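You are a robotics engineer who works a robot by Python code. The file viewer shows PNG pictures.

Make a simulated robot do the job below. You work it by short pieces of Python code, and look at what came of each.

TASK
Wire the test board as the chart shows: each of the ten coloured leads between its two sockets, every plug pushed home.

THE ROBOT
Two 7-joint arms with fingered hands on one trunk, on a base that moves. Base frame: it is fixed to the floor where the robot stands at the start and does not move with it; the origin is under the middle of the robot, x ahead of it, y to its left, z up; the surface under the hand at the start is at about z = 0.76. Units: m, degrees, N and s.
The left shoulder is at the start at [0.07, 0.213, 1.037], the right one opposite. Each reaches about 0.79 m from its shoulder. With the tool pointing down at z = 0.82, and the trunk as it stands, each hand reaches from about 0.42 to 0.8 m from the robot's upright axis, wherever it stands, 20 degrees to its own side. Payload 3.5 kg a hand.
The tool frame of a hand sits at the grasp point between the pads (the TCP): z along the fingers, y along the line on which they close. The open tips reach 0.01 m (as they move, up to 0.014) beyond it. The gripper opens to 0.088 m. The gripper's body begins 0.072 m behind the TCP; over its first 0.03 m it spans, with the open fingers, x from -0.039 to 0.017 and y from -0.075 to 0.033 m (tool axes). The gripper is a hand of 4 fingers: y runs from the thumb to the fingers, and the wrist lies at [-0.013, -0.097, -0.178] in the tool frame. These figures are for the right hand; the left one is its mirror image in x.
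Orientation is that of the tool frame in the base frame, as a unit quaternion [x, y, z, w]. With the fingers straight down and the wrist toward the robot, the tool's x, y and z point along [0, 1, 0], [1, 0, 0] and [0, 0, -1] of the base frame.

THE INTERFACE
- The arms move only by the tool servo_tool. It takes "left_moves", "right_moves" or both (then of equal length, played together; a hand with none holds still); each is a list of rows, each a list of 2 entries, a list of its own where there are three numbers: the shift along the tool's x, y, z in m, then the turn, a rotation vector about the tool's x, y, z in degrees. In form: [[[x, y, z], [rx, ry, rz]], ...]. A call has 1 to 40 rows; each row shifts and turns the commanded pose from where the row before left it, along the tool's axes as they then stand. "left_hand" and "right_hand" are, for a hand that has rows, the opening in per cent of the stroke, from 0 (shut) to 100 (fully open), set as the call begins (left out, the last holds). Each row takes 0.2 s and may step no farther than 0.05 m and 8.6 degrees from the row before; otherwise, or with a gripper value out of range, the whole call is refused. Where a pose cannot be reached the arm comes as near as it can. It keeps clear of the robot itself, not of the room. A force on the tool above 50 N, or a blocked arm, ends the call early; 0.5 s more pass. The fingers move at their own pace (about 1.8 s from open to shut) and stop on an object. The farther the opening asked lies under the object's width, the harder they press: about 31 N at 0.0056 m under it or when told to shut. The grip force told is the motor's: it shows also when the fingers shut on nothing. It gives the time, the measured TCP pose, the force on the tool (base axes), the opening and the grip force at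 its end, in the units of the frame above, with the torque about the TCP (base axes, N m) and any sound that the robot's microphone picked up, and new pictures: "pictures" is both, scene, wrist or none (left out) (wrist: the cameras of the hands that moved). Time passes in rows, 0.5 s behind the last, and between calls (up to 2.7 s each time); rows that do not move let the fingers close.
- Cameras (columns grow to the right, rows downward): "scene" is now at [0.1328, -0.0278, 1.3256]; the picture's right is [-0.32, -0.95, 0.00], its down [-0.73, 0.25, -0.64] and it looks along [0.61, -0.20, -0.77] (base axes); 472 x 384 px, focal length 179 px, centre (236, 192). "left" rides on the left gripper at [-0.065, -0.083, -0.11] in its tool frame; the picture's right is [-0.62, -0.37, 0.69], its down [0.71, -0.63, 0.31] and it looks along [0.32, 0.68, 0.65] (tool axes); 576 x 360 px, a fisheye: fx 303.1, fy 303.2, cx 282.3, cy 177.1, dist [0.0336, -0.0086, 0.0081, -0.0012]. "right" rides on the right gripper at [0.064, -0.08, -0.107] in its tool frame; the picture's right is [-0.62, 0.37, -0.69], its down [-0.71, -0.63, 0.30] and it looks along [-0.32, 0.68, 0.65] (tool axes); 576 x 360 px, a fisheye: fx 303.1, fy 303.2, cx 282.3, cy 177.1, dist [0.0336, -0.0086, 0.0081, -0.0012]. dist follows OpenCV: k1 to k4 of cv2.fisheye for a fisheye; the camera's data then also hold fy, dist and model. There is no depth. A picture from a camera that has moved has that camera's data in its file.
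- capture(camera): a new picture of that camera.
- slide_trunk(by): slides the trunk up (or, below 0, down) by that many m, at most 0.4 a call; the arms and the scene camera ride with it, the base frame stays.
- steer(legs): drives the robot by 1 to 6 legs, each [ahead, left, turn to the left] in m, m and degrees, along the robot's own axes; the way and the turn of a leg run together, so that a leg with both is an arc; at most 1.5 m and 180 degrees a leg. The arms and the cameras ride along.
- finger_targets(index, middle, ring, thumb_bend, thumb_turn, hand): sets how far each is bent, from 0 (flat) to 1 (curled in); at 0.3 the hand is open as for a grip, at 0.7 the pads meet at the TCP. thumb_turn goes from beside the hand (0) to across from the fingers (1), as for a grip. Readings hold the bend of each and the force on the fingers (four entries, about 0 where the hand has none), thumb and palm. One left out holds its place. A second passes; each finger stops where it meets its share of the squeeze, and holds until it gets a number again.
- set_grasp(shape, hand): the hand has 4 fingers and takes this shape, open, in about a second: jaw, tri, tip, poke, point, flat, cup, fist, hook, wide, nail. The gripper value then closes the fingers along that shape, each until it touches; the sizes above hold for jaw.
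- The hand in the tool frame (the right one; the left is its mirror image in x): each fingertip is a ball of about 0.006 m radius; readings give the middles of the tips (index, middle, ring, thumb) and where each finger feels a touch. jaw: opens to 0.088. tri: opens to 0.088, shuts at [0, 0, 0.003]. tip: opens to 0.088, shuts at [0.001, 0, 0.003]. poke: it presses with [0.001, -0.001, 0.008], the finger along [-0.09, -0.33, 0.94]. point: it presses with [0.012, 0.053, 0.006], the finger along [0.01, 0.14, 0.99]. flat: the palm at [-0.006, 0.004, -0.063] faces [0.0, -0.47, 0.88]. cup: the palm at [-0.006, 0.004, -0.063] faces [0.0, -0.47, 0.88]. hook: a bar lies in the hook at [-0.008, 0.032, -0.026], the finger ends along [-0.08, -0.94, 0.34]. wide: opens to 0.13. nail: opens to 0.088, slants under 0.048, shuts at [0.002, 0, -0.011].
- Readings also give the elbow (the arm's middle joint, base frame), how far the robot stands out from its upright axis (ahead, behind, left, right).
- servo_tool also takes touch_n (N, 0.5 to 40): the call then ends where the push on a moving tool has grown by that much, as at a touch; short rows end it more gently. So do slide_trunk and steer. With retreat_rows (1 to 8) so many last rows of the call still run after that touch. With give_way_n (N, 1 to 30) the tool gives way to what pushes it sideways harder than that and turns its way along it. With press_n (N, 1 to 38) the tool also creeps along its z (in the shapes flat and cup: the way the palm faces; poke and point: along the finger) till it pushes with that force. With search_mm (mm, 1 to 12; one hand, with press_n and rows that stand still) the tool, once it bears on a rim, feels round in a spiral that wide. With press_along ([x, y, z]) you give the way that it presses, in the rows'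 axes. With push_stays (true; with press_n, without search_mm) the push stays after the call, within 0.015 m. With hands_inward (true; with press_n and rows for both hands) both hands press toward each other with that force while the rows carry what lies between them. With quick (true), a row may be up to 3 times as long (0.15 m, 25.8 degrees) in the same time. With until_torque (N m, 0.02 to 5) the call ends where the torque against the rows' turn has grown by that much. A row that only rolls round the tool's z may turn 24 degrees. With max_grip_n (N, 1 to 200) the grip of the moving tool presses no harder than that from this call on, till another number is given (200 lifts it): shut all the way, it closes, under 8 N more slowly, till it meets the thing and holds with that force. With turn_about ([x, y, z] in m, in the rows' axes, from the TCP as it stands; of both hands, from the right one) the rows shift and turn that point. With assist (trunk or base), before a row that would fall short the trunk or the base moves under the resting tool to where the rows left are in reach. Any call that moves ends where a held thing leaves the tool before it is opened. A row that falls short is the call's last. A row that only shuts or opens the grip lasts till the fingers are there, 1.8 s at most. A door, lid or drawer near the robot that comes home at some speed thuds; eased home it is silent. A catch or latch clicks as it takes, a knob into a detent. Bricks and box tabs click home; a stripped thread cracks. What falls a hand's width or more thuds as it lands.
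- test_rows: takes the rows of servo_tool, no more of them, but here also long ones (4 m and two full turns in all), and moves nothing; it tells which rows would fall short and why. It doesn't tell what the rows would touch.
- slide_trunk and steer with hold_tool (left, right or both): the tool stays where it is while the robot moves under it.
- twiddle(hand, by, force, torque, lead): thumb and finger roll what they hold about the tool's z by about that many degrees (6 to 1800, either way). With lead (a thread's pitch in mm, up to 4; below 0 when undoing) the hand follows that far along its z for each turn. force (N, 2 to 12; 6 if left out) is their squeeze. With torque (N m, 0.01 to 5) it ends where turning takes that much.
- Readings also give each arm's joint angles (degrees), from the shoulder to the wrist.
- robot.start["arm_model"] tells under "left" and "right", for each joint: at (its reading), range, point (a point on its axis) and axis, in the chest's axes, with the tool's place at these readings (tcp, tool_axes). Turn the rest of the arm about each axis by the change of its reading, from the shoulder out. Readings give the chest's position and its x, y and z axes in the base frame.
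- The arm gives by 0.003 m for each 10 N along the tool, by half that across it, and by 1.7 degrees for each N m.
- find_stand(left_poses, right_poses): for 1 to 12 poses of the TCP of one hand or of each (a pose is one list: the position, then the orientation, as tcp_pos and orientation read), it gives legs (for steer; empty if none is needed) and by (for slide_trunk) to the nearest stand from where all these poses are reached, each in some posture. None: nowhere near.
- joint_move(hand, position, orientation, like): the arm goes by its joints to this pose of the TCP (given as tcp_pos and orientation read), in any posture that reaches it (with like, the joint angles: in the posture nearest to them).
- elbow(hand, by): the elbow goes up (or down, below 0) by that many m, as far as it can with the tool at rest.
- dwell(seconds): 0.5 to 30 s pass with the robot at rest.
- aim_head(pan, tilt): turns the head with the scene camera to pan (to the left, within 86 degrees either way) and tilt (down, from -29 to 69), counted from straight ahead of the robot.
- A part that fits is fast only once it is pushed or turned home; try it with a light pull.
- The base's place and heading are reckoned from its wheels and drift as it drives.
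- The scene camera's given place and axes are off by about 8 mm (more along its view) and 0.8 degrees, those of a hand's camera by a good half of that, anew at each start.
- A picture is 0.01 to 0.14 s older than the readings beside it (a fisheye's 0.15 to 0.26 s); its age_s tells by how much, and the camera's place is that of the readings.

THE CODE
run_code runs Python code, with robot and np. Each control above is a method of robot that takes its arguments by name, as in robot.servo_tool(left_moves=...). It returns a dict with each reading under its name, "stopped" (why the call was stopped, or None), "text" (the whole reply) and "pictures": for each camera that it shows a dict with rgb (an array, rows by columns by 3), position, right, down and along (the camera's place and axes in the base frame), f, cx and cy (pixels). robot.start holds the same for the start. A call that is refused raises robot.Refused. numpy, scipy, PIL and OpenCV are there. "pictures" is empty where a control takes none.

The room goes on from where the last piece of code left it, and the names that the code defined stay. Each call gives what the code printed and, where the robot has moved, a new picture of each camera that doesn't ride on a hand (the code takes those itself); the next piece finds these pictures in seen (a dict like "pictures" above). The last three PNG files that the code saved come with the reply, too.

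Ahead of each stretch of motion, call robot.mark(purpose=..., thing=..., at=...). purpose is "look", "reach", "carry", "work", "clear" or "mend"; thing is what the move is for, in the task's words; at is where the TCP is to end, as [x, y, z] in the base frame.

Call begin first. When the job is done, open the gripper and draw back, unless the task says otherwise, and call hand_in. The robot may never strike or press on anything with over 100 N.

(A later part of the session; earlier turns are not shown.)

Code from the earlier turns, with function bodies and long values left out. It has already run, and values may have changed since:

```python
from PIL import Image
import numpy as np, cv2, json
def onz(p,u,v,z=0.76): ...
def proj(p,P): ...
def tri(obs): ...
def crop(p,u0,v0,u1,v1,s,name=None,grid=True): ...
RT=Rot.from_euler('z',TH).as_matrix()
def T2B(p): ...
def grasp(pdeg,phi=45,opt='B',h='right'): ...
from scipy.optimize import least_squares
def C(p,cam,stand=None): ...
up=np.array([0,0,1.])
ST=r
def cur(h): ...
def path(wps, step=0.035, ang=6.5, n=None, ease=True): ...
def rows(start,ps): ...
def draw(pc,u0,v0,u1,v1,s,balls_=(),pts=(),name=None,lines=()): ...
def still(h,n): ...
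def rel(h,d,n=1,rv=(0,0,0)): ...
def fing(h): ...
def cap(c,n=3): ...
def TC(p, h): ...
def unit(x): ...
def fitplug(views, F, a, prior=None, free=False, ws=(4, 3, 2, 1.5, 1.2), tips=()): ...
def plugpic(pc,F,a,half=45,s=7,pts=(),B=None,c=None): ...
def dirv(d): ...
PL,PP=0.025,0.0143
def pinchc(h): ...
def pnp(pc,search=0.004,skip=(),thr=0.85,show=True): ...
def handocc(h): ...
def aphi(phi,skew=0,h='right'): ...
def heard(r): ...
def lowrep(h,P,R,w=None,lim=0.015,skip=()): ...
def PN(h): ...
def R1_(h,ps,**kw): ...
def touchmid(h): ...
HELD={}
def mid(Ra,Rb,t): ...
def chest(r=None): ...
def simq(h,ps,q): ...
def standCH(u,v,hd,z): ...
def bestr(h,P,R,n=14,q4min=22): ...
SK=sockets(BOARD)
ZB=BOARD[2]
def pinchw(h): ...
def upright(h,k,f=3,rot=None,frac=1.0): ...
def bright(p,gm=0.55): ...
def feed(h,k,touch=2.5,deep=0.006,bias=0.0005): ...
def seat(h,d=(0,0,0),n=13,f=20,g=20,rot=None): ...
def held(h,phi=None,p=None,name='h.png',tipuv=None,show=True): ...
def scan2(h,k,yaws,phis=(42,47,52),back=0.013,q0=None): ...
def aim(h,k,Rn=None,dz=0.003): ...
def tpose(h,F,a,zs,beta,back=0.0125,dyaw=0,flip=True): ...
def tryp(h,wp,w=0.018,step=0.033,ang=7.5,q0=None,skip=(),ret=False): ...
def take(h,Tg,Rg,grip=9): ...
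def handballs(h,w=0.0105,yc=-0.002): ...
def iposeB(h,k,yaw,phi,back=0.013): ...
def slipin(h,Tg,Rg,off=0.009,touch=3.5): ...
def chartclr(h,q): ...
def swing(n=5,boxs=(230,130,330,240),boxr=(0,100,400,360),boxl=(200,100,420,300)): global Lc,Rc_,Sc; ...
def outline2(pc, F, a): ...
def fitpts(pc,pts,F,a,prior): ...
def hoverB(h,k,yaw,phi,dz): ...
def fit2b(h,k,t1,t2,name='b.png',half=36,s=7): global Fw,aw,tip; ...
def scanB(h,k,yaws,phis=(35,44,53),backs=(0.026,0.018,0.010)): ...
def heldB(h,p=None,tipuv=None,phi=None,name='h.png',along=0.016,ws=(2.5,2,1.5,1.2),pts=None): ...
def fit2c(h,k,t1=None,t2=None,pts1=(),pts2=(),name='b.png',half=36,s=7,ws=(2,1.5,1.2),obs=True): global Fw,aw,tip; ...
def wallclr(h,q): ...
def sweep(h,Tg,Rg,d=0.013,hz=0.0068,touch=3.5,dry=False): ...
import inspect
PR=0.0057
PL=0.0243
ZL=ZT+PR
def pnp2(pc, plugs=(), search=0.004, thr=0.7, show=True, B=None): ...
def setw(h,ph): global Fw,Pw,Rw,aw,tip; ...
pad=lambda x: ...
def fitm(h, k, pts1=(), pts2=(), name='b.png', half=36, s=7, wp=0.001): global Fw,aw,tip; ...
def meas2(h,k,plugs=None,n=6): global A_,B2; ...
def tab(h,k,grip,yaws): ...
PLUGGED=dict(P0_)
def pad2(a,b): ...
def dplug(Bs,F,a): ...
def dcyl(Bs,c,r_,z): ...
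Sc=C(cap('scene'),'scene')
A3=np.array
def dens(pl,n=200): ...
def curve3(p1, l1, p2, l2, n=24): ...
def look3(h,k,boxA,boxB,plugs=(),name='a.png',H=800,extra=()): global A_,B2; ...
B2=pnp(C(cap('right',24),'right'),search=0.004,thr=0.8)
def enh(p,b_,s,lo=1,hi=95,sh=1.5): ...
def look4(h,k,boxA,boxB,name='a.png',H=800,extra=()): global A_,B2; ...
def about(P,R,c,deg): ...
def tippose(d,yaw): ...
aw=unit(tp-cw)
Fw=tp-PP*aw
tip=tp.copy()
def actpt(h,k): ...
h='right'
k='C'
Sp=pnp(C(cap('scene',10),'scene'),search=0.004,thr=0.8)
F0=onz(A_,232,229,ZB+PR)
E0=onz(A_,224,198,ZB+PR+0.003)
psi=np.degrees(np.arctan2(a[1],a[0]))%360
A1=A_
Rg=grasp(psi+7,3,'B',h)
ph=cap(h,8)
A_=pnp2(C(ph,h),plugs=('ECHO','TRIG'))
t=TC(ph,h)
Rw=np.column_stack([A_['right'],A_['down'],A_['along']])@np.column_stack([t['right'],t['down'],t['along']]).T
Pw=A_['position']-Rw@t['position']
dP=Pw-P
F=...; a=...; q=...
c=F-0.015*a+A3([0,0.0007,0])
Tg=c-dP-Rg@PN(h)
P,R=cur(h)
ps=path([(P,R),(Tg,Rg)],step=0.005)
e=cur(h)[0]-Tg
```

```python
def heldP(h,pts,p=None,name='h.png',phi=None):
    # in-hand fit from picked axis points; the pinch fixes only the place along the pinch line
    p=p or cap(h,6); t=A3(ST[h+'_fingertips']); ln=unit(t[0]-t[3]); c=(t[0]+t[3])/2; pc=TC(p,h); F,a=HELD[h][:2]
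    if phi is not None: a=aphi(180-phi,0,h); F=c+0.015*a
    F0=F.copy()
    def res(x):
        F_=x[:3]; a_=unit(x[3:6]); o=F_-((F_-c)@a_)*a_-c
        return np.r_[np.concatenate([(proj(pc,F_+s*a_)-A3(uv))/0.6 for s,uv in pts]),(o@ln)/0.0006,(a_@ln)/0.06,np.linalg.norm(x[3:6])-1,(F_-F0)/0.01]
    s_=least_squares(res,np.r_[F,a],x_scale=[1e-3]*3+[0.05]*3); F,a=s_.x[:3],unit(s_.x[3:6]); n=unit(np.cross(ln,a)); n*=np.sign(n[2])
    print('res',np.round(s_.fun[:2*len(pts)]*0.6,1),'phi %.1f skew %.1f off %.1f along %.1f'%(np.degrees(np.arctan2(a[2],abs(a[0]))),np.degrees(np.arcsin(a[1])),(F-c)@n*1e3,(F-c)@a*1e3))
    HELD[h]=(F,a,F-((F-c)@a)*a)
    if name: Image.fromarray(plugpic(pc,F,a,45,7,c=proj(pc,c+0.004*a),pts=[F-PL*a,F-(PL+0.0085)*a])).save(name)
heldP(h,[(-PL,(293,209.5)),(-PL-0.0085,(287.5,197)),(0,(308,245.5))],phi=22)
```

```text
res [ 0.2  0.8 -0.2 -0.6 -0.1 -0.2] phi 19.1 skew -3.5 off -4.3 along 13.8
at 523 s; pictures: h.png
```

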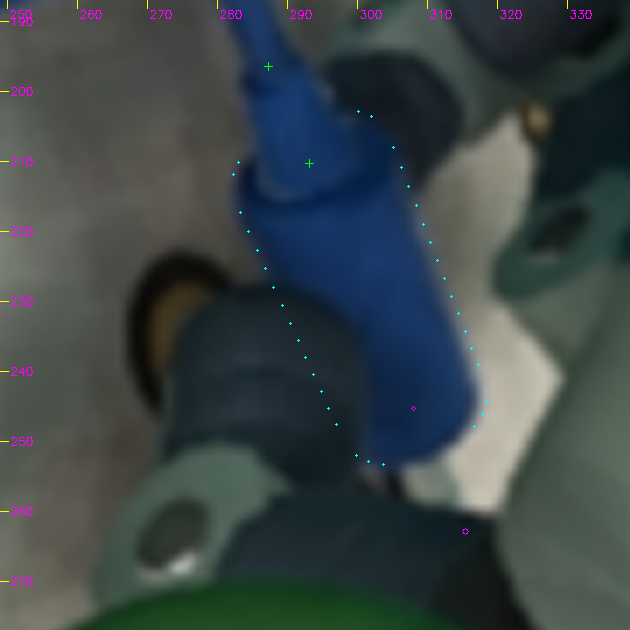

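```python
P,R=cur(h); r=R1_(h,[(P,R),(P+0.001*up,R),(P+0.002*up,R),(P+0.002*up,R)],right_hand=19)
print(np.round((cur(h)[0]-P)*1e3,1))
ph=cap(h,8); A_=pnp2(C(ph,h),plugs=('ECHO','TRIG')); t=TC(ph,h)
Rw=np.column_stack([A_['right'],A_['down'],A_['along']])@np.column_stack([t['right'],t['down'],t['along']]).T; Pw=A_['position']-Rw@t['position']
F,a,q=fitplug([(A1,None),(A_,handocc(h))],F,a,ws=(4,3,2,1.5,1.2),tips=[(A1,236.5,249.5)]); cw=Pw+Rw@pinchc(h)
print(F,np.degrees(np.arcsin(a[2])),q,'plug axis rel pinch',np.round((F-((F-cw)@a)*a-cw)*1e3,1),'along',(F-cw)@a)
Image.fromarray(np.hstack([plugpic(A1,F,a,50,6),plugpic(A_,F,a,50,6,B=handocc(h))])).save('a.png')
```

```text
t 524.7 stopped None base [0.3423, 0.1115, -18.5] chest [0.3435, 0.1111, 1.264]
right T [0.8517 0.0233 0.7961] F [0.0, 0.1, 0.5] w 0.018 gf 0.0 q [68.0, -8.9, 67.2, 23.3, 71.3, 28.6, 10.5] elbT [0.621 0.042 1.146]
  err right [-0.8 -0.5  0.4] [0. 0. 0.]
[-0.8 -0.5  2.4]
pnp2 ['D', 'AIM', 'CATCH', 'PAN'] [-1.3  2.  -1.2] [ 0.14  0.03 -0.25]
[0.84045923 0.02298487 0.79985274] -22.086601945186068 [(27, 27), (11, 9)] plug axis rel pinch [-0.   1.2 -0.9] along 0.014218238784562838
at 525 s; pictures: scene, a.png
```

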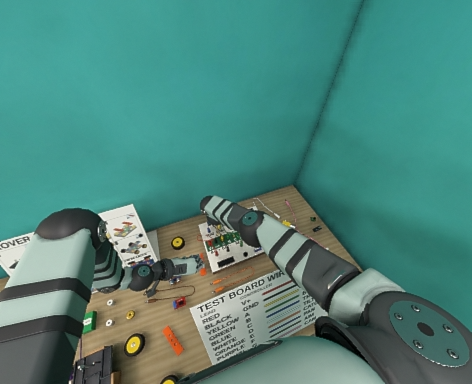

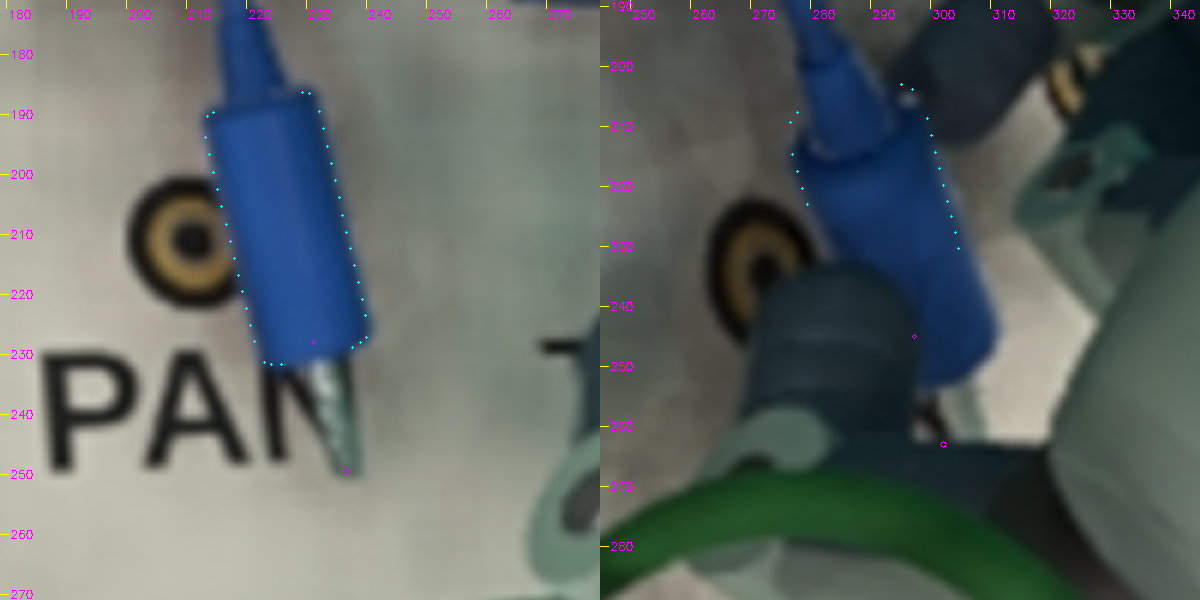

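```python
r=R1_(h,still(h,3),right_hand=0,max_grip_n=7); fing(h)
pp=cap(h,6); crop(pp,255,180,335,270,7,name='a.png')
```

```text
t 526.4 stopped None base [0.3423, 0.1115, -18.5] chest [0.3435, 0.1112, 1.264]
right T [0.8517 0.0236 0.796 ] F [-1.1, 0.2, 0.3] w 0.0078 gf 6.7 q [67.9, -8.9, 67.2, 23.2, 71.2, 28.6, 10.4] elbT [0.621 0.042 1.146]
  err right [ 0.   0.3 -0.1] [0. 0. 0.]
right ff [5.4, 0.0, 0.0, 0.0, 5.4, 0.1] tips [0.0029, 0.0077, -0.0101] [0.0016, -0.0105, -0.0124] ['right_touch: [[0.0029, 0.0044, -0.0105], -, -, [0.0024, -0.0073, -0.0127]]']
at 526 s; pictures: scene, a.png
```

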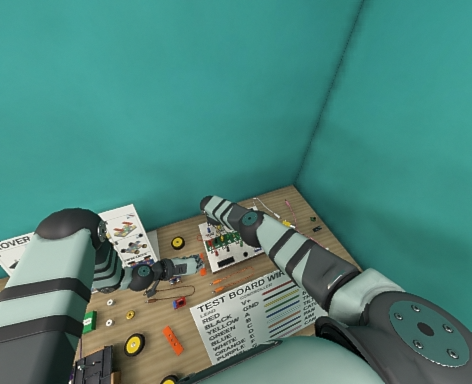

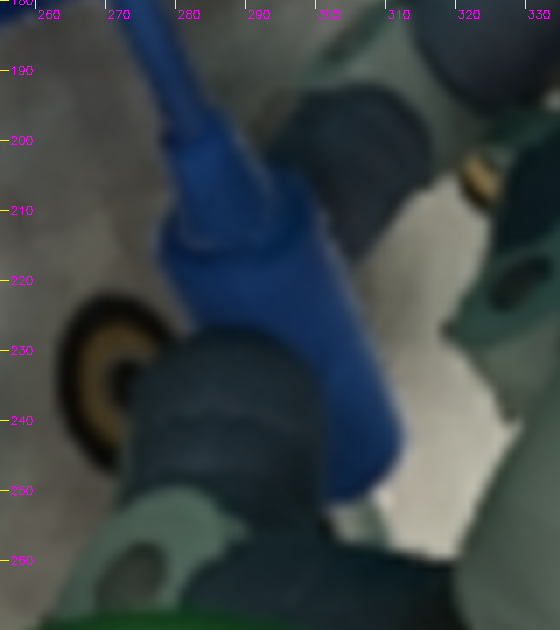

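```python
heldP(h,[(-PL,(288.5,210)),(-PL-0.0085,(282.3,197.5)),(0,(303,244))],p=pp,phi=20,name=None)
P,R=cur(h); YAW=115; Ph,Rh=hoverB(h,k,YAW,32,0.010)
wp=[(P+0.016*up,R),(P+A3([-0.008,-0.005,0.03]),mid(R,Rh,0.08)),(A3([0.82,-0.005,0.845]),mid(R,Rh,0.45)),(Ph+A3([0.004,-0.03,0.012]),mid(R,Rh,0.95)),(Ph+A3([0,-0.006,0.004]),Rh)]
ps=[(P+0.008*up,R),(P+0.016*up,R)]+path(wp,step=0.022,ang=6.5); ps+=[(Ph,Rh),(Ph,Rh)]; Q,W_,bad=simq(h,ps,ST['right_joint angles']); print(W_,bad,lowrep(h,Ph,Rh,0.012))
t=robot.test_rows(right_moves=rows(cur(h),ps))['text']; print(t[:30])
if t.startswith('every') and W_['chart']>0.012:
    robot.mark(purpose='carry',thing='second blue plug to socket C',at=list(T2B(Ph)))
    r=R1_(h,ps); fing(h); print(chartclr(h,A3(ST['right_joint angles']))); meas2(h,k,('BEEP','BAT-'))
```

```text
res [-0.2  0.5  0.1 -0.3  0.1 -0.2] phi 20.4 skew -1.2 off -0.7 along 14.1
{'chart': 0.023, 'sheet': 0.224, 'rwall': 0.137, 'bwall': 0.096} 0.00011272872662699103 {'B': (0.01, 24)}
every row is in reach
right fi
t 531.9 stopped None base [0.3423, 0.1115, -18.5] chest [0.3436, 0.1092, 1.2644]
right T [0.7858 0.06   0.8239] F [-0.4, 0.0, -0.4] w 0.0062 gf 7.0 q [58.3, 34.6, 65.1, 53.9, -15.1, -44.6, -45.7] elbT [ 0.559 -0.173  1.118]
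  err right [ 0.9 -1.2 -1.8] [ 0.3  0.1 -0.2]
right ff [6.3, 0.0, 0.0, 0.1, 6.2, 0.0] tips [0.0029, 0.0077, -0.0101] [0.0022, -0.0122, -0.0113] ['right_touch: [[0.0023, 0.0043, -0.0099], -, -, [0.0019, -0.0082, -0.0115]]']
(0.022, 8, array([ 0.605, -0.164,  1.07 ,  0.051]))
pnp2 ['E'] [-1.6 -1.2  0.7] [ 0.06 -0.07  0.01]
pose diff [-0.4  2.2  0.8]
pnp 4 rms 0.21 [-0.8 -0.4 -0.5] [-0.12  0.27 -0.14]
tip rel socket mm [0.4 1.2 8.9] axis [ 0.063 -0.185 -0.981]
at 532 s; pictures: scene, b.png
```

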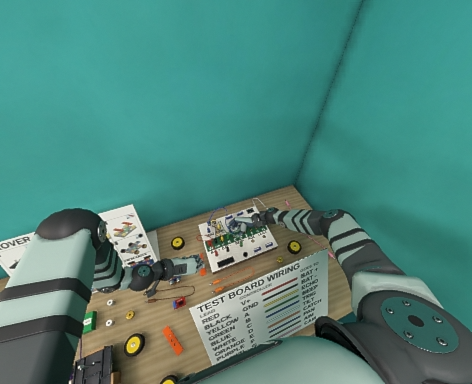

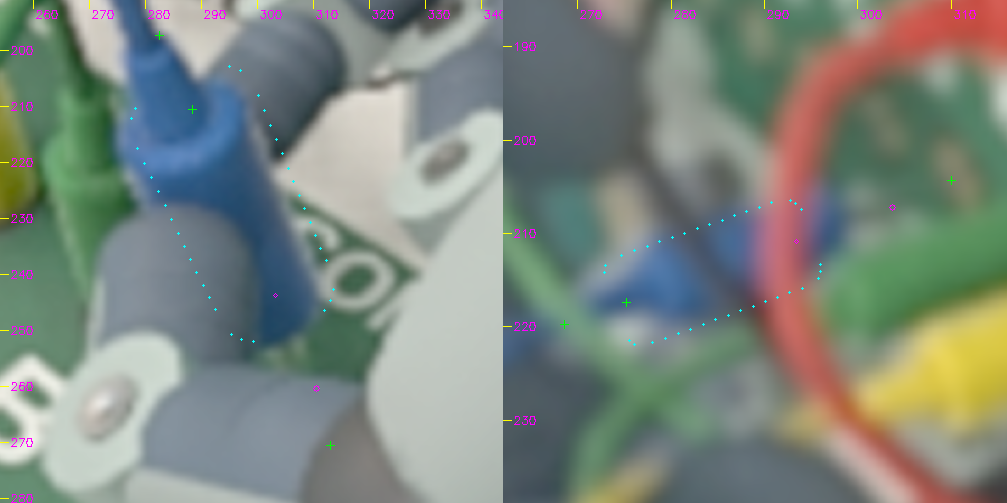

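```python
def zoom2(h,k,hfA=42,hfB=26,name='a.png'):
    ims=[]
    for p,hf in ((A_,hfA),(B2,hfB)):
        c=np.round(proj(p,Fw-0.004*aw)); ims.append(enh(p,(c[0]-hf,c[1]-hf,c[0]+hf,c[1]+hf),400/hf,sh=0.6,hi=98)[:799])
    Image.fromarray(np.hstack(ims)).save(name)
zoom2(h,k); print(proj(B2,SK[k]),B2['socks'])
```

```text
[309.97833764 204.25405152] ['BAT+', 'BAT-', 'BEEP', 'TRIG']
at 532 s; pictures: a.png
```

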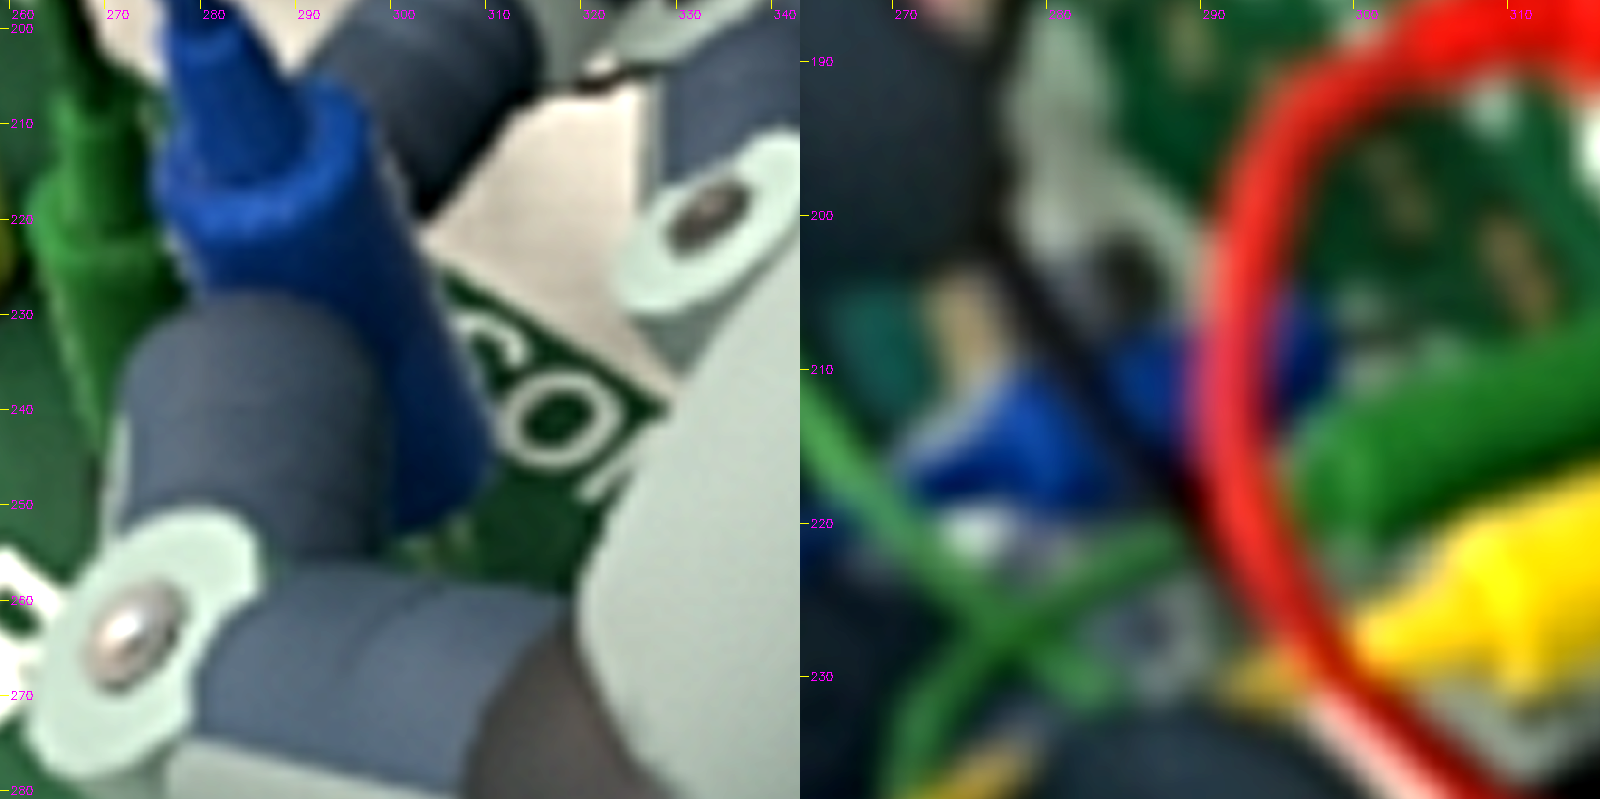

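```python
src=inspect.getsource(meas2).replace("B2=pnp(C(cap(o,8),o),search=0.003,thr=0.75)","B2=pnp2(C(cap(o,8),o),plugs=OBSPL,search=0.003,thr=0.6)"); exec(src)
OBSPL=('BAT+','BAT-','V+')
B2=pnp2(C(cap('left',12),'left'),plugs=OBSPL,search=0.003,thr=0.6); print(proj(B2,SK['C']),proj(B2,SK['D']))
fitm(h,k,pts1=[(-PL,(286,214)),(-PL-0.0085,(279.7,201)),(0,(300.5,244.5))],pts2=[(-PL,(278.7,215.3)),(0,(297.8,209.4))])
```

```text
pnp2 ['C'] [0.1 1.  0.1] [ 0.01 -0.02  0.01]
[310.7979446  203.80737862] [302.64963127 198.17415215]
tip [0.7 3.9 6. ] axis [ 0.091 -0.155 -0.984] res [-0.2 -0.1  0.2  0.5 -0.1  0.5 -0.3  0.7 -0.7  0.8] phi 21.4 skew 1.0 along 16.4 pinch off [ 0.5  1.5 -0.2]
at 532 s; pictures: b.png
```

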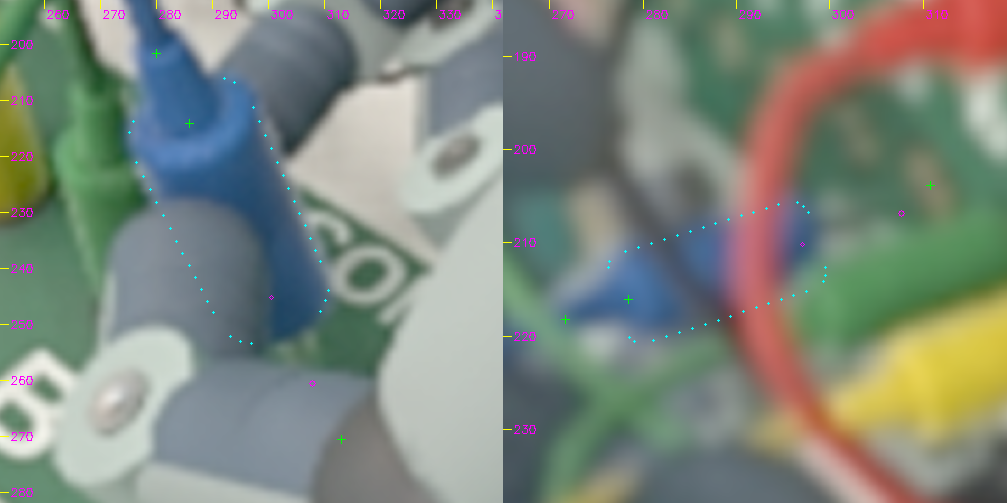

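```python
robot.mark(purpose='work',thing='blue plug into socket C',at=list(T2B(cur(h)[0]+A3([0.002,-0.008,-0.022]))))
r=R1_(h,aim(h,k)); meas2(h,k,('BEEP','BAT-'))
```

```text
t 533.3 stopped None base [0.3423, 0.1115, -18.5] chest [0.3437, 0.1092, 1.2644]
right T [0.7853 0.0565 0.822 ] F [0.1, -0.1, -1.2] w 0.0068 gf 7.4 q [57.8, 34.6, 65.3, 52.9, -15.4, -45.5, -45.7] elbT [ 0.563 -0.172  1.117]
  err right [-0.   0.7  1. ] [-0.  -0.1 -0. ]
pnp2 ['E', 'F'] [-1.5 -1.2  0.4] [ 0.02 -0.1  -0.05]
pose diff [-0.3  1.3  0.9]
pnp2 ['C'] [ 0.2  1.  -0. ] [ 0.03 -0.02  0.02]
tip rel socket mm [ 0.3 -0.4  4.2] axis [ 0.092 -0.155 -0.984]
at 533 s; pictures: scene, b.png
```

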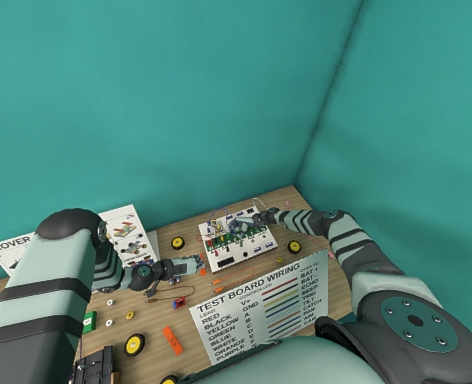

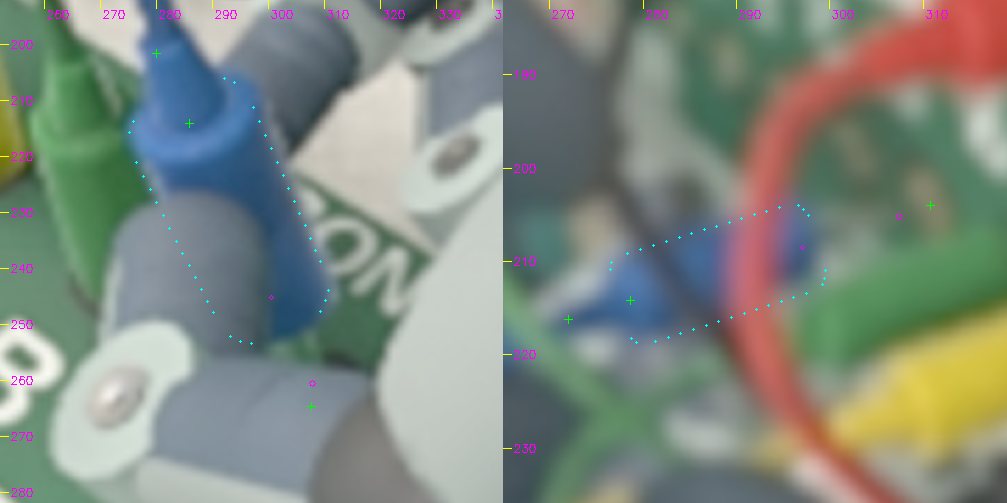

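```python
tip=tip+A3([0.0005,-0.0003,0])
feed(h,k,touch=2); meas2(h,k,('BEEP','BAT-'))
```

```text
t 536.0 stopped stopped in row 11 (right hand): the force on the tool changed by as much as was asked; the commanded pose now lies on the row's line, as far along as the tool got base [0.3423, 0.1115, -18.5] chest [0.3436, 0.1093, 1.2644]
right T [0.7849 0.0588 0.8149] F [0.2, -0.1, 1.6] w 0.0072 gf 6.1 q [56.7, 33.5, 65.7, 50.9, -15.8, -46.0, -45.7] elbT [ 0.56  -0.168  1.112]
  err right [0.5 1.6 3.1] [0. 0. 0.]
tip rel socket mm [ 0.5  1.5 -2.9] F [0.2, -0.1, 1.6]
right ff [7.1, 0.1, 0.1, 0.0, 6.4, 0.0] tips [0.0032, 0.0072, -0.0116] [0.0022, -0.0117, -0.0117] ['right_touch: [[0.0024, 0.0038, -0.01], -, -, [0.0024, -0.0068, -0.0125]]']
pnp2 ['E', 'F'] [-0.9 -1.   0.3] [ 0.01 -0.07 -0.05]
pose diff [-0.4  1.   0.8]
pnp2 ['C'] [0.2 0.9 0.1] [ 0.02 -0.01  0.02]
tip rel socket mm [-0.1  1.5 -3. ] axis [ 0.092 -0.156 -0.983]
at 536 s; pictures: scene, b.png
```

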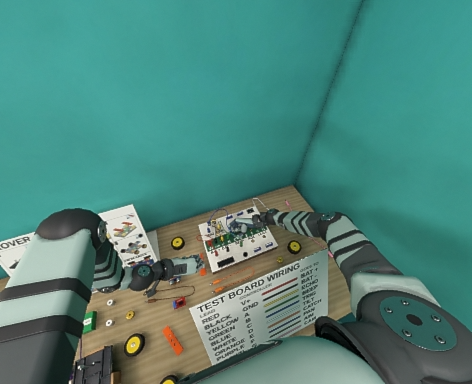

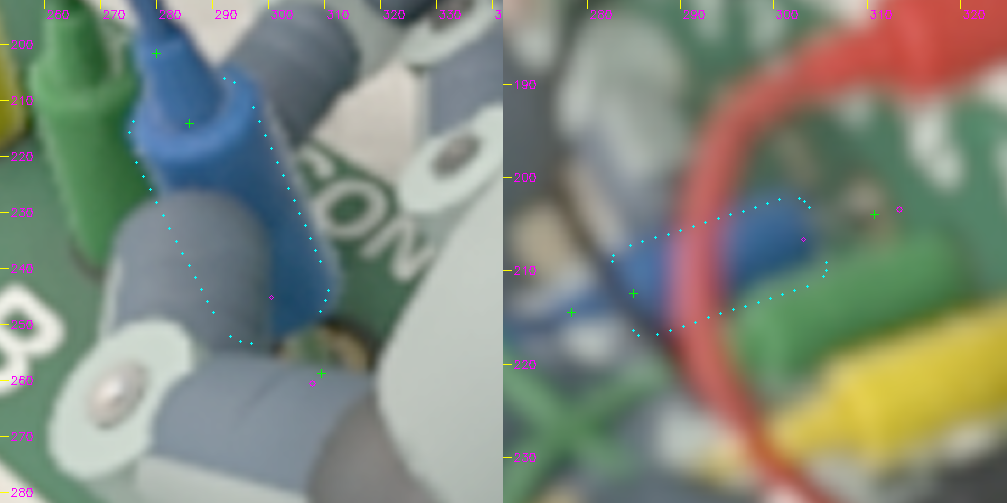

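```python
r=upright(h,k,f=3,rot=grasp(YAW,43,'A',h))
meas2(h,k,('BEEP','BAT-')); print(np.round((pinchw(h)-SK[k])*1e3,1))
```

```text
pinch offset mm [ 3.  -6.3  0. ] height 27.2 by touch [  3.   -4.3 -28. ]
t 538.0 stopped None base [0.3423, 0.1115, -18.5] chest [0.3436, 0.1096, 1.2644]
right T [0.7897 0.0493 0.8125] F [0.4, 0.8, 2.3] w 0.0073 gf 6.9 q [68.1, 37.0, 54.3, 66.1, -10.9, -27.9, -53.6] elbT [ 0.573 -0.186  1.156]
  err right [ 0.9 -1.2 -0.9] [-0.2  0.1  0. ]
right ff [7.7, 0.0, 0.0, 0.0, 6.3, 0.0] tips [0.003, 0.0092, -0.01] [0.0022, -0.0117, -0.0117] ['right_touch: [[0.0015, 0.0049, -0.0085], -, -, [0.0021, -0.007, -0.0105]]']
[] mean F (T) [0.6 1.6 1.6]
pnp2 ['E', 'F'] [-1.4 -0.8  0.8] [ 0.04 -0.13 -0.05]
pose diff [-1.3  2.4 -0.4]
pnp2 ['C'] [0.2 1.2 0.1] [ 0.02 -0.02  0.02]
tip rel socket mm [  6.1 -11.6  -2.6] axis [ 0.196 -0.385 -0.902]
[ 0.3 -0.6 25.1]
at 538 s; pictures: scene, b.png
```

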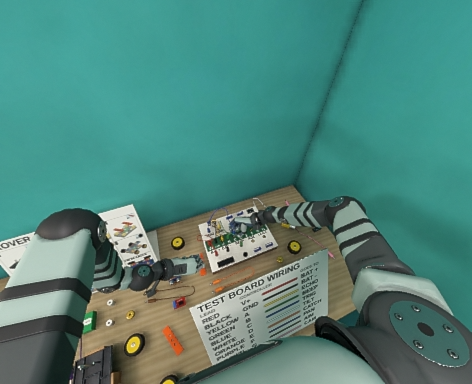

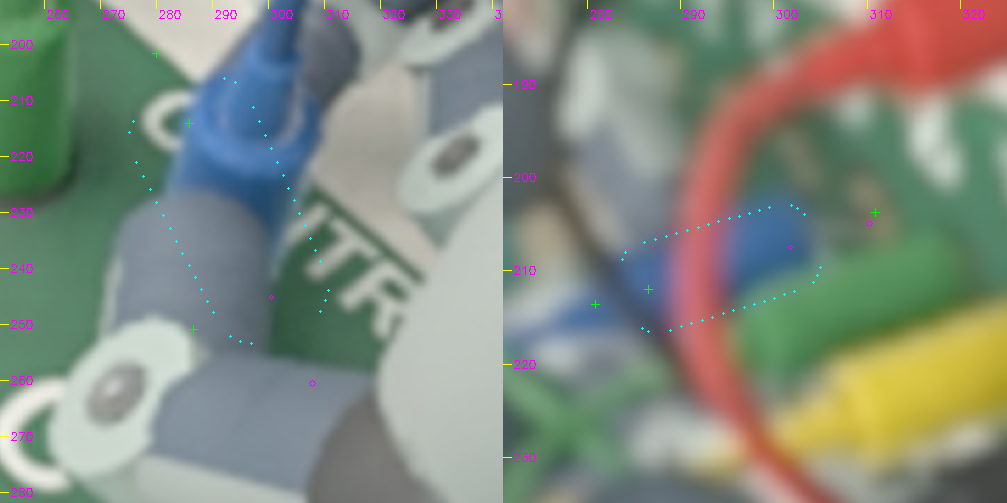

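```python
print(proj(A_,SK[k]+0.034*up),proj(B2,SK[k]+0.034*up))
X,e=tri([(A_,298,213.5),(B2,285,212)]); print(np.round((X-SK[k])*1e3,1),e)
X,e=tri([(A_,301,202.5),(B2,278.5,214)]); print(np.round((X-SK[k])*1e3,1),e)
```

```text
[292.96111164 214.14664683] [284.57570109 212.74727661]
[ 1.  -1.7 33.6] [array([-1.2,  2.2]), array([-0.3,  1. ])]
[ 1.1 -2.1 41.8] [array([-1.5,  2.7]), array([-0.4,  1.1])]
at 538 s; pictures: none, as the robot has not moved
```

```python
r=seat(h,d=(-0.0005,0.002,0),n=13,f=25,g=30,rot=grasp(YAW,39,'A',h)); print(actpt(h,k))
meas2(h,k,('BEEP','BAT-')); print(np.round((pinchw(h)-SK[k])*1e3,1))
```

```text
t 540.8 stopped None base [0.3423, 0.1115, -18.5] chest [0.3377, 0.1132, 1.2645]
right T [0.7876 0.0588 0.7916] F [-7.4, 12.5, 23.1] w 0.0003 gf 30.0 q [66.6, 34.2, 52.7, 64.3, -12.1, -23.5, -56.5] elbT [ 0.579 -0.172  1.146]
  err right [ -1.9   8.1 -20.5] [-0.3 -1.7  0.4]
right ff [0.0, 0.1, 18.5, 0.1, 0.0, 0.0] tips [0.0038, 0.0011, -0.0112] [0.0046, -0.0051, -0.0111] ['right_touch: [-, -, [-0.0283, 0.0116, -0.0265], -]']
[] moved mm [ -2.1   9.5 -20.9] F (T) [-10.5  10.   23.1]
[ 22.5 -16.7]
pnp2 ['E'] [-0.6 -1.1 -0.1] [ 0.07 -0.13 -0.08]
pose diff [-0.5  1.   0.9]
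pnp2 [] [ 0.1  0.5 -0. ] [-0.03  0.01  0.01]
tip rel socket mm [  6.   -4.7 -20.6] axis [ 0.254 -0.443 -0.86 ]
[-2.7  8.6  7.9]
at 541 s; pictures: scene, b.png
```

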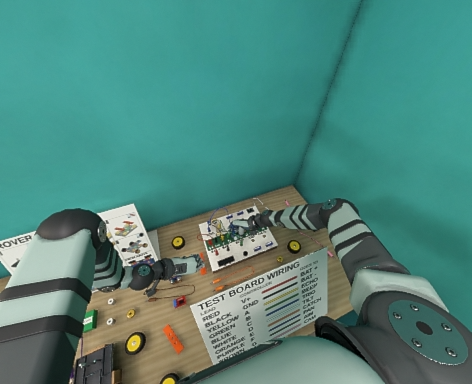

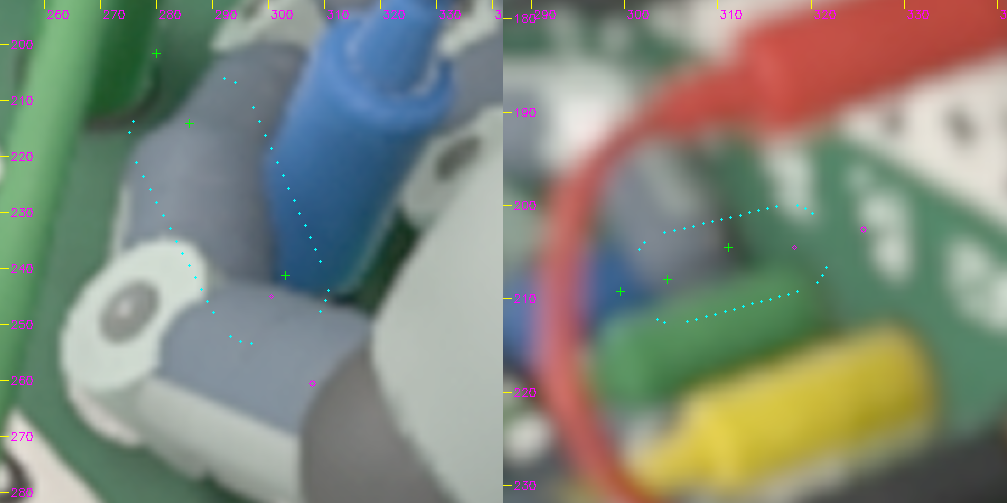

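```python
robot.mark(purpose='mend',thing='take the blue plug in C again',at=list(T2B(SK[k]+0.018*up)))
P,R=cur(h); Fv=RT.T@A3(ST[h+'_contact_force']); r=R1_(h,rel(h,0.00042*Fv[2]*up+0.0002*A3([Fv[0],Fv[1],0]),2)); fing(h)
P,R=cur(h); Pn,Rn=iposeB(h,k,YAW,49,0.024); Pn=Pn+A3([0.0007,-0.0015,0])
ps=[(P+0.002*up,R),(P+0.004*up,R),(P+0.006*up,R)]+path([(P+0.006*up,R),(Pn,Rn)],n=3)+[(Pn,Rn)]
r=R1_(h,ps,right_hand=22); fing(h)
meas2(h,k,('BEEP','BAT-')); Fw=SK[k]+0.007*up; aw=-up; zoom2(h,k); print(np.round((Pw+Rw@pinchc(h)-SK[k])*1e3,1))
```

```text
t 541.7 stopped None base [0.3424, 0.1114, -18.5] chest [0.3426, 0.112, 1.2649]
right T [0.7855 0.0564 0.7936] F [-0.6, 7.3, 6.0] w 0.0003 gf 29.8 q [67.4, 35.1, 52.3, 66.3, -11.7, -23.0, -56.1] elbT [ 0.576 -0.177  1.15 ]
  err right [ 0.  -4.5 -7.7] [0.3 0.9 0.1]
right ff [0.0, 0.1, 5.9, 0.0, 0.1, 0.0] tips [0.0043, 0.0019, -0.0109] [0.0046, -0.0051, -0.0111] ['right_touch: [-, -, [-0.0278, 0.0144, -0.0256], -]']
t 543.2 stopped None base [0.3423, 0.1114, -18.5] chest [0.3438, 0.1091, 1.2646]
right T [0.7929 0.0465 0.8076] F [0.4, -0.1, -0.3] w 0.0206 gf 0.1 q [68.9, 36.4, 52.7, 65.8, -10.9, -26.8, -53.6] elbT [ 0.579 -0.183  1.157]
  err right [ 3.3 -4.8 -2.7] [0.  0.6 0. ]
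right ff [0.0, 0.0, 0.1, 0.0, 0.0, 0.1] tips [0.003, 0.0161, -0.0102] [0.0021, -0.0162, -0.0124] []
pnp2 ['E', 'F'] [-3.1 -0.1 -0.2] [-0.03 -0.09 -0.07]
pose diff [-2.7  1.9 -0.2]
pnp2 ['C'] [-0.4  1.2 -0.3] [-0.   -0.09  0.03]
tip rel socket mm [  8.  -15.5  -6.7] axis [ 0.202 -0.413 -0.888]
[ 3.3 -3.6 21.6]
at 543 s; pictures: scene, b.png, a.png
```

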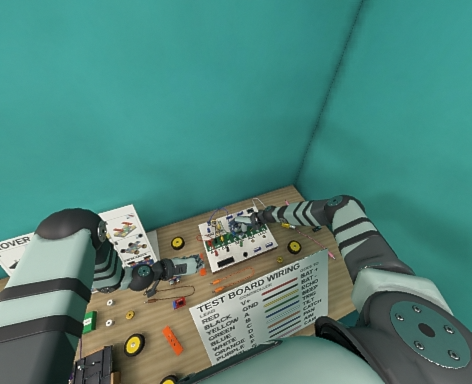

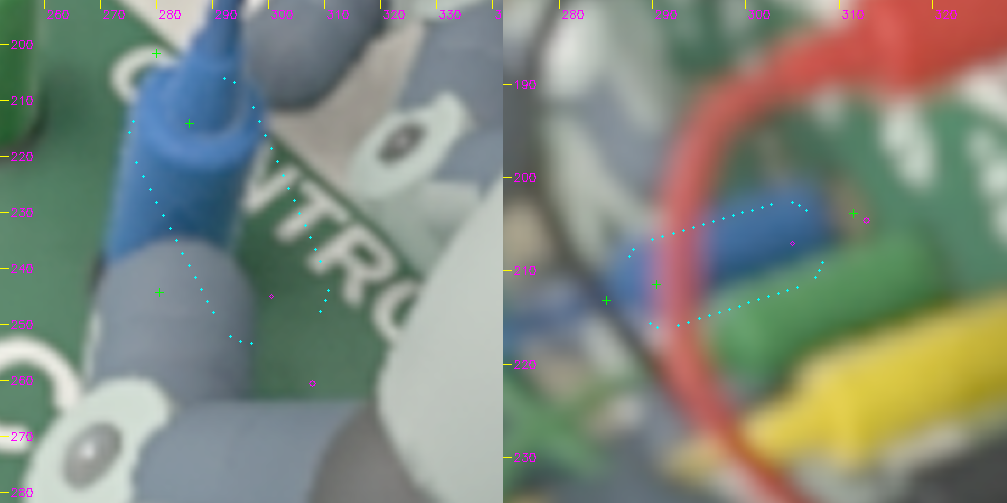

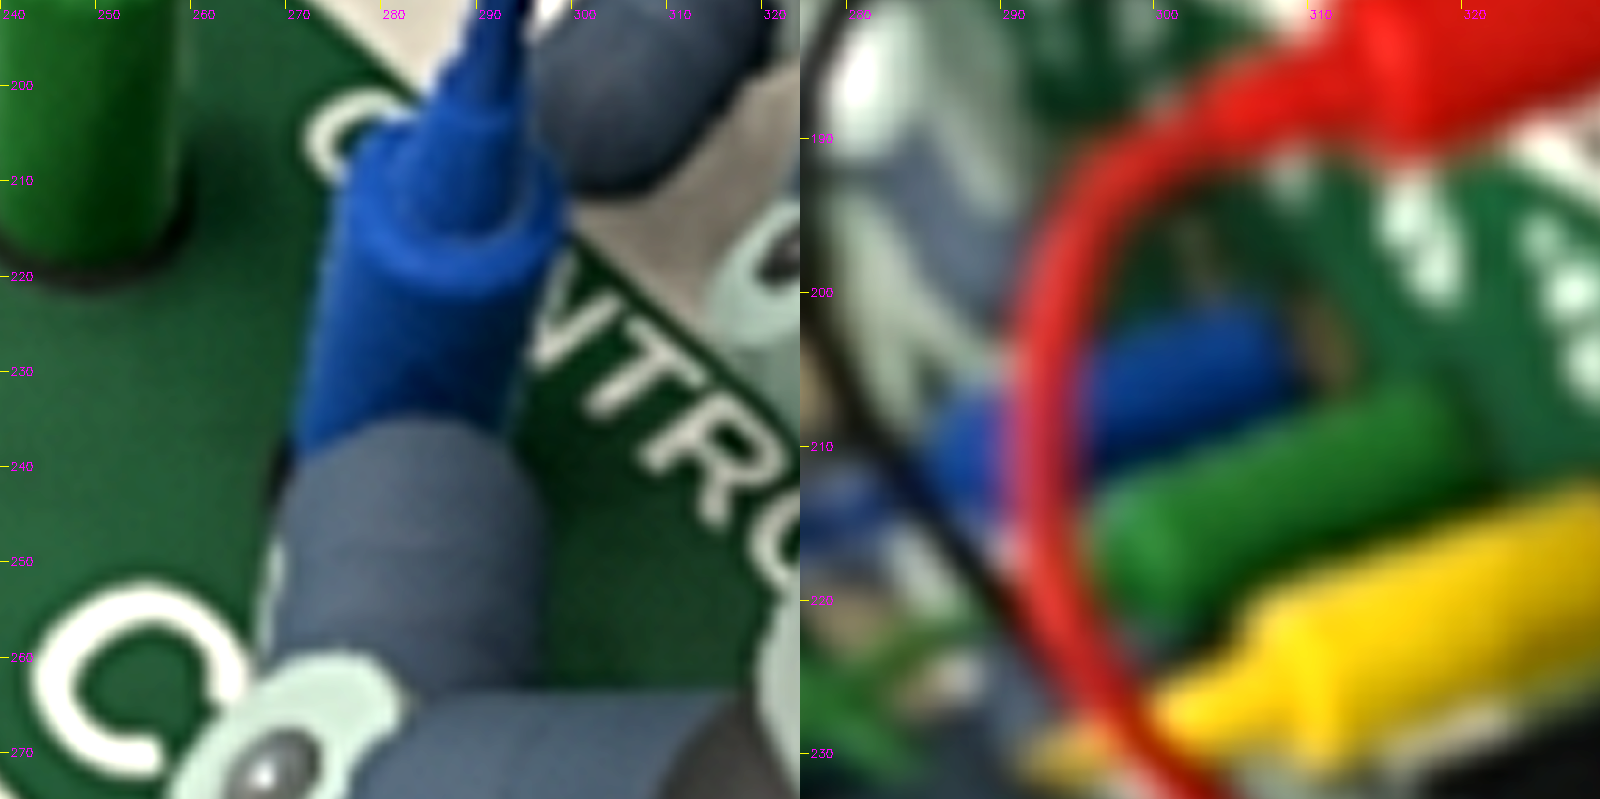

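```python
t=A3(ST[h+'_fingertips']); cw=Pw+Rw@((t[0]+t[3])/2); X=onz(A_,288,211.7,ZB+0.0045+PL); X2,e=tri([(A_,288,211.7),(B2,288,210.3)])
print('top',np.round((X-SK[k])*1e3,1),np.round((X2-SK[k])*1e3,1),e,'pinch',np.round((cw-SK[k])*1e3,1))
```

```text
top [ 1.2  0.1 28.8] [-0.8 -1.  30.2] [array([-1. ,  1.7]), array([-0.2,  0.8])] pinch [ 3.3 -3.6 21.6]
at 543 s; pictures: none, as the robot has not moved
```

```python
P,R=cur(h); d=A3([-0.003,0.0032,0.0012]); r=R1_(h,[(P+d/2,R),(P+d,R),(P+d,R)])
ph=cap(h,6); A_=pnp2(C(ph,h),plugs=('BEEP','BAT-','B'),B=handocc(h)); setw(h,ph); t=A3(ST[h+'_fingertips']); cw=Pw+Rw@((t[0]+t[3])/2); o=cw-SK[k]; print('pinch',np.round(o*1e3,1),'along heading',round(o@dirv(YAW)*1e3,1))
draw(bright(A_),250,180,330,270,7,pts=[SK[k]+(0.0045+PL)*up,cw],name='a.png');
```

```text
t 543.9 stopped None base [0.3423, 0.1115, -18.5] chest [0.3436, 0.1094, 1.2646]
right T [0.7877 0.0503 0.8103] F [0.2, 0.2, 0.2] w 0.0206 gf 0.0 q [69.5, 36.8, 52.4, 67.8, -10.7, -25.4, -53.8] elbT [ 0.578 -0.184  1.158]
  err right [-2.2  0.6  1.5] [0. 0. 0.]
pnp2 ['E', 'F'] [0.3 0.7 0.5] [-0.03 -0.01 -0.01]
pose diff [ 0.8  0.2 -0.6]
pinch [ 1.4 -1.6 23.9] along heading -2.0
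at 544 s; pictures: scene, a.png
```

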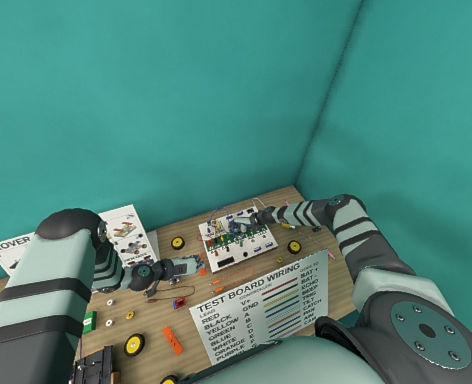

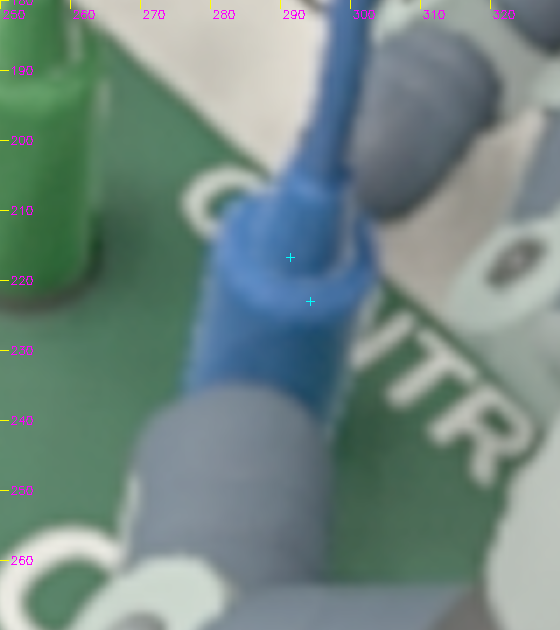

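```python
r=R1_(h,still(h,3),right_hand=0,max_grip_n=15); fing(h)
t=A3(ST[h+'_fingertips']); print('touch mid rel tips mid (tool mm)',np.round((touchmid(h)-(t[0]+t[3])/2)*1e3,1),'heading in tool',np.round(cur(h)[1].T@dirv(YAW),2))
```

```text
t 545.8 stopped None base [0.3423, 0.1115, -18.5] chest [0.3425, 0.1101, 1.2642]
right T [0.7881 0.0515 0.811 ] F [1.2, 1.4, 1.7] w 0.0061 gf 13.3 q [69.6, 36.8, 52.4, 67.8, -10.8, -25.5, -53.8] elbT [ 0.576 -0.185  1.163]
  err right [0.4 1.2 0.7] [ 0.1 -0.  -0. ]
right ff [14.5, 0.0, 0.0, 0.0, 12.6, 0.0] tips [0.0027, 0.0075, -0.0097] [0.0011, -0.0122, -0.012] ['right_touch: [[0.0, 0.0039, -0.0068], -, -, [0.0005, -0.0077, -0.0089]]']
touch mid rel tips mid (tool mm) [-1.6  0.5  3. ] heading in tool [0.75 0.   0.66]
at 546 s; pictures: scene
```

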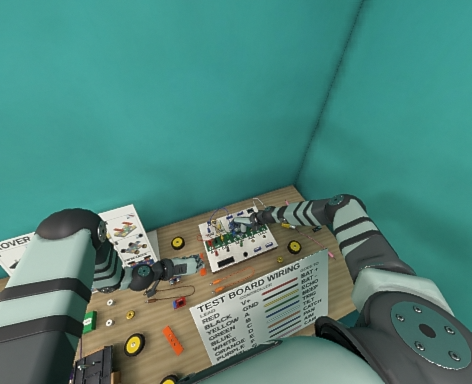

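```python
robot.mark(purpose='work',thing='blue plug into socket C',at=list(T2B(cur(h)[0]-0.009*up)))
r=seat(h,n=11,f=25,g=30); print(actpt(h,k))
meas2(h,k,('BEEP','BAT-')); print(np.round((pinchw(h)-SK[k])*1e3,1))
```

```text
t 548.2 stopped None base [0.3423, 0.1115, -18.5] chest [0.3367, 0.1123, 1.2643]
right T [0.7866 0.0572 0.794 ] F [-9.6, 10.4, 25.7] w 0.0001 gf 30.0 q [66.0, 33.9, 52.9, 62.3, -13.1, -26.3, -54.3] elbT [ 0.577 -0.173  1.145]
  err right [ -1.4   5.7 -17. ] [-0.3 -1.6  0.4]
right ff [0.1, 0.5, 19.5, 0.0, 0.0, 0.0] tips [0.0054, 0.0011, -0.0104] [0.0034, -0.005, -0.0123] ['right_touch: [-, [-0.0022, -0.0016, -0.0276], [-0.0275, 0.0131, -0.0258], -]']
['heard: snap'] moved mm [ -1.4   5.7 -17. ] F (T) [-12.1   7.4  25.7]
[ 23.9 -16.7]
pnp2 ['E', 'F'] [-1.2 -1.  -0. ] [ 0.04 -0.08 -0.02]
pose diff [-0.4  1.4  0.3]
pnp2 [] [0.1 0.6 0. ] [-0.05  0.02  0.01]
tip rel socket mm [  4.6  -5.3 -19.5] axis [ 0.23  -0.415 -0.88 ]
[-3.3  7.1  9.9]
at 548 s; pictures: scene, b.png
```

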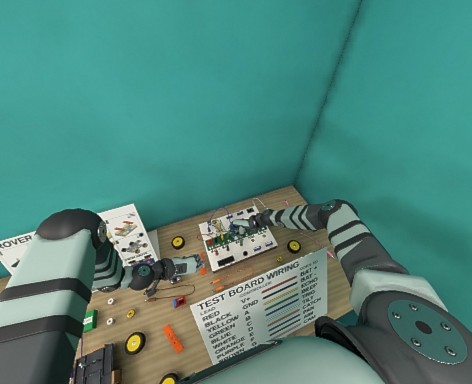

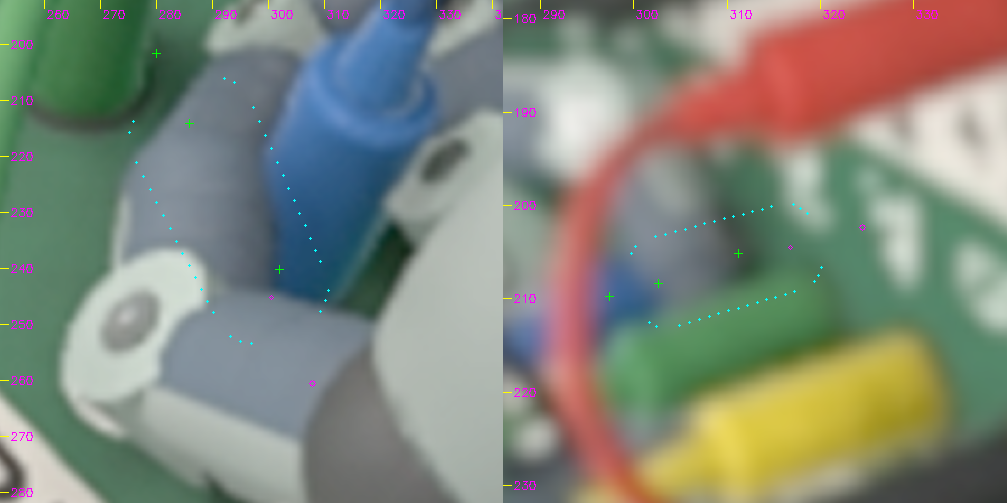

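```python
PLUGGED['C']='blue'
Fw1=onz(Sc,279,217.5,ZL); Ew1=onz(Sc,273.8,213.3,ZL); print(Fw1,Ew1,np.degrees(np.arctan2(*(Fw1-Ew1)[1::-1])))
print(chest()[0])
c=A3([0.842,-0.215,ZL]); P,R=cur(h)
for be in (15,22,28):
    Rg=grasp(205,be,'B',h); Tg=c-Rg@PN(h)
    for z in (1.265,1.20,1.175):
        CH=standCH(0.2975,0.20,-2.6,z); cc,q=bestr(h,Tg,Rg,10,q4min=15); print(be,z,round(cc,3),None if q is None else np.round(q))
    CH=None; print(lowrep(h,Tg,Rg,0.022))
```

```text
[ 0.81139733 -0.20663305  0.7652    ] [ 0.84308669 -0.19437357  0.7652    ] -158.8503216157636
[0.29305268 0.20024562 1.2643    ]
15 1.265 -1 None
15 1.2 0.061 [ 81.   4.   2.  42.  43. -21.  30.]
15 1.175 0.065 [ 88.   2.  -5.  52.  37. -22.  37.]
{'table': (-0.001, 17)}
22 1.265 -1 None
22 1.2 0.034 [ 74.  -1. -15.  31.  37. -39.  35.]
22 1.175 0.045 [ 82.  -3. -18.  44.  31. -37.  41.]
{'table': (-0.001, 17)}
28 1.265 -1 None
28 1.2 0.004 [ 66.  -1. -33.  16.  25. -58.  45.]
28 1.175 0.018 [ 75.  -4. -26.  32.  31. -49.  38.]
{'board': (0.013, 12), 'mCAM': (0.005, 12), 'table': (-0.001, 17)}
at 548 s; pictures: none, as the robot has not moved
```

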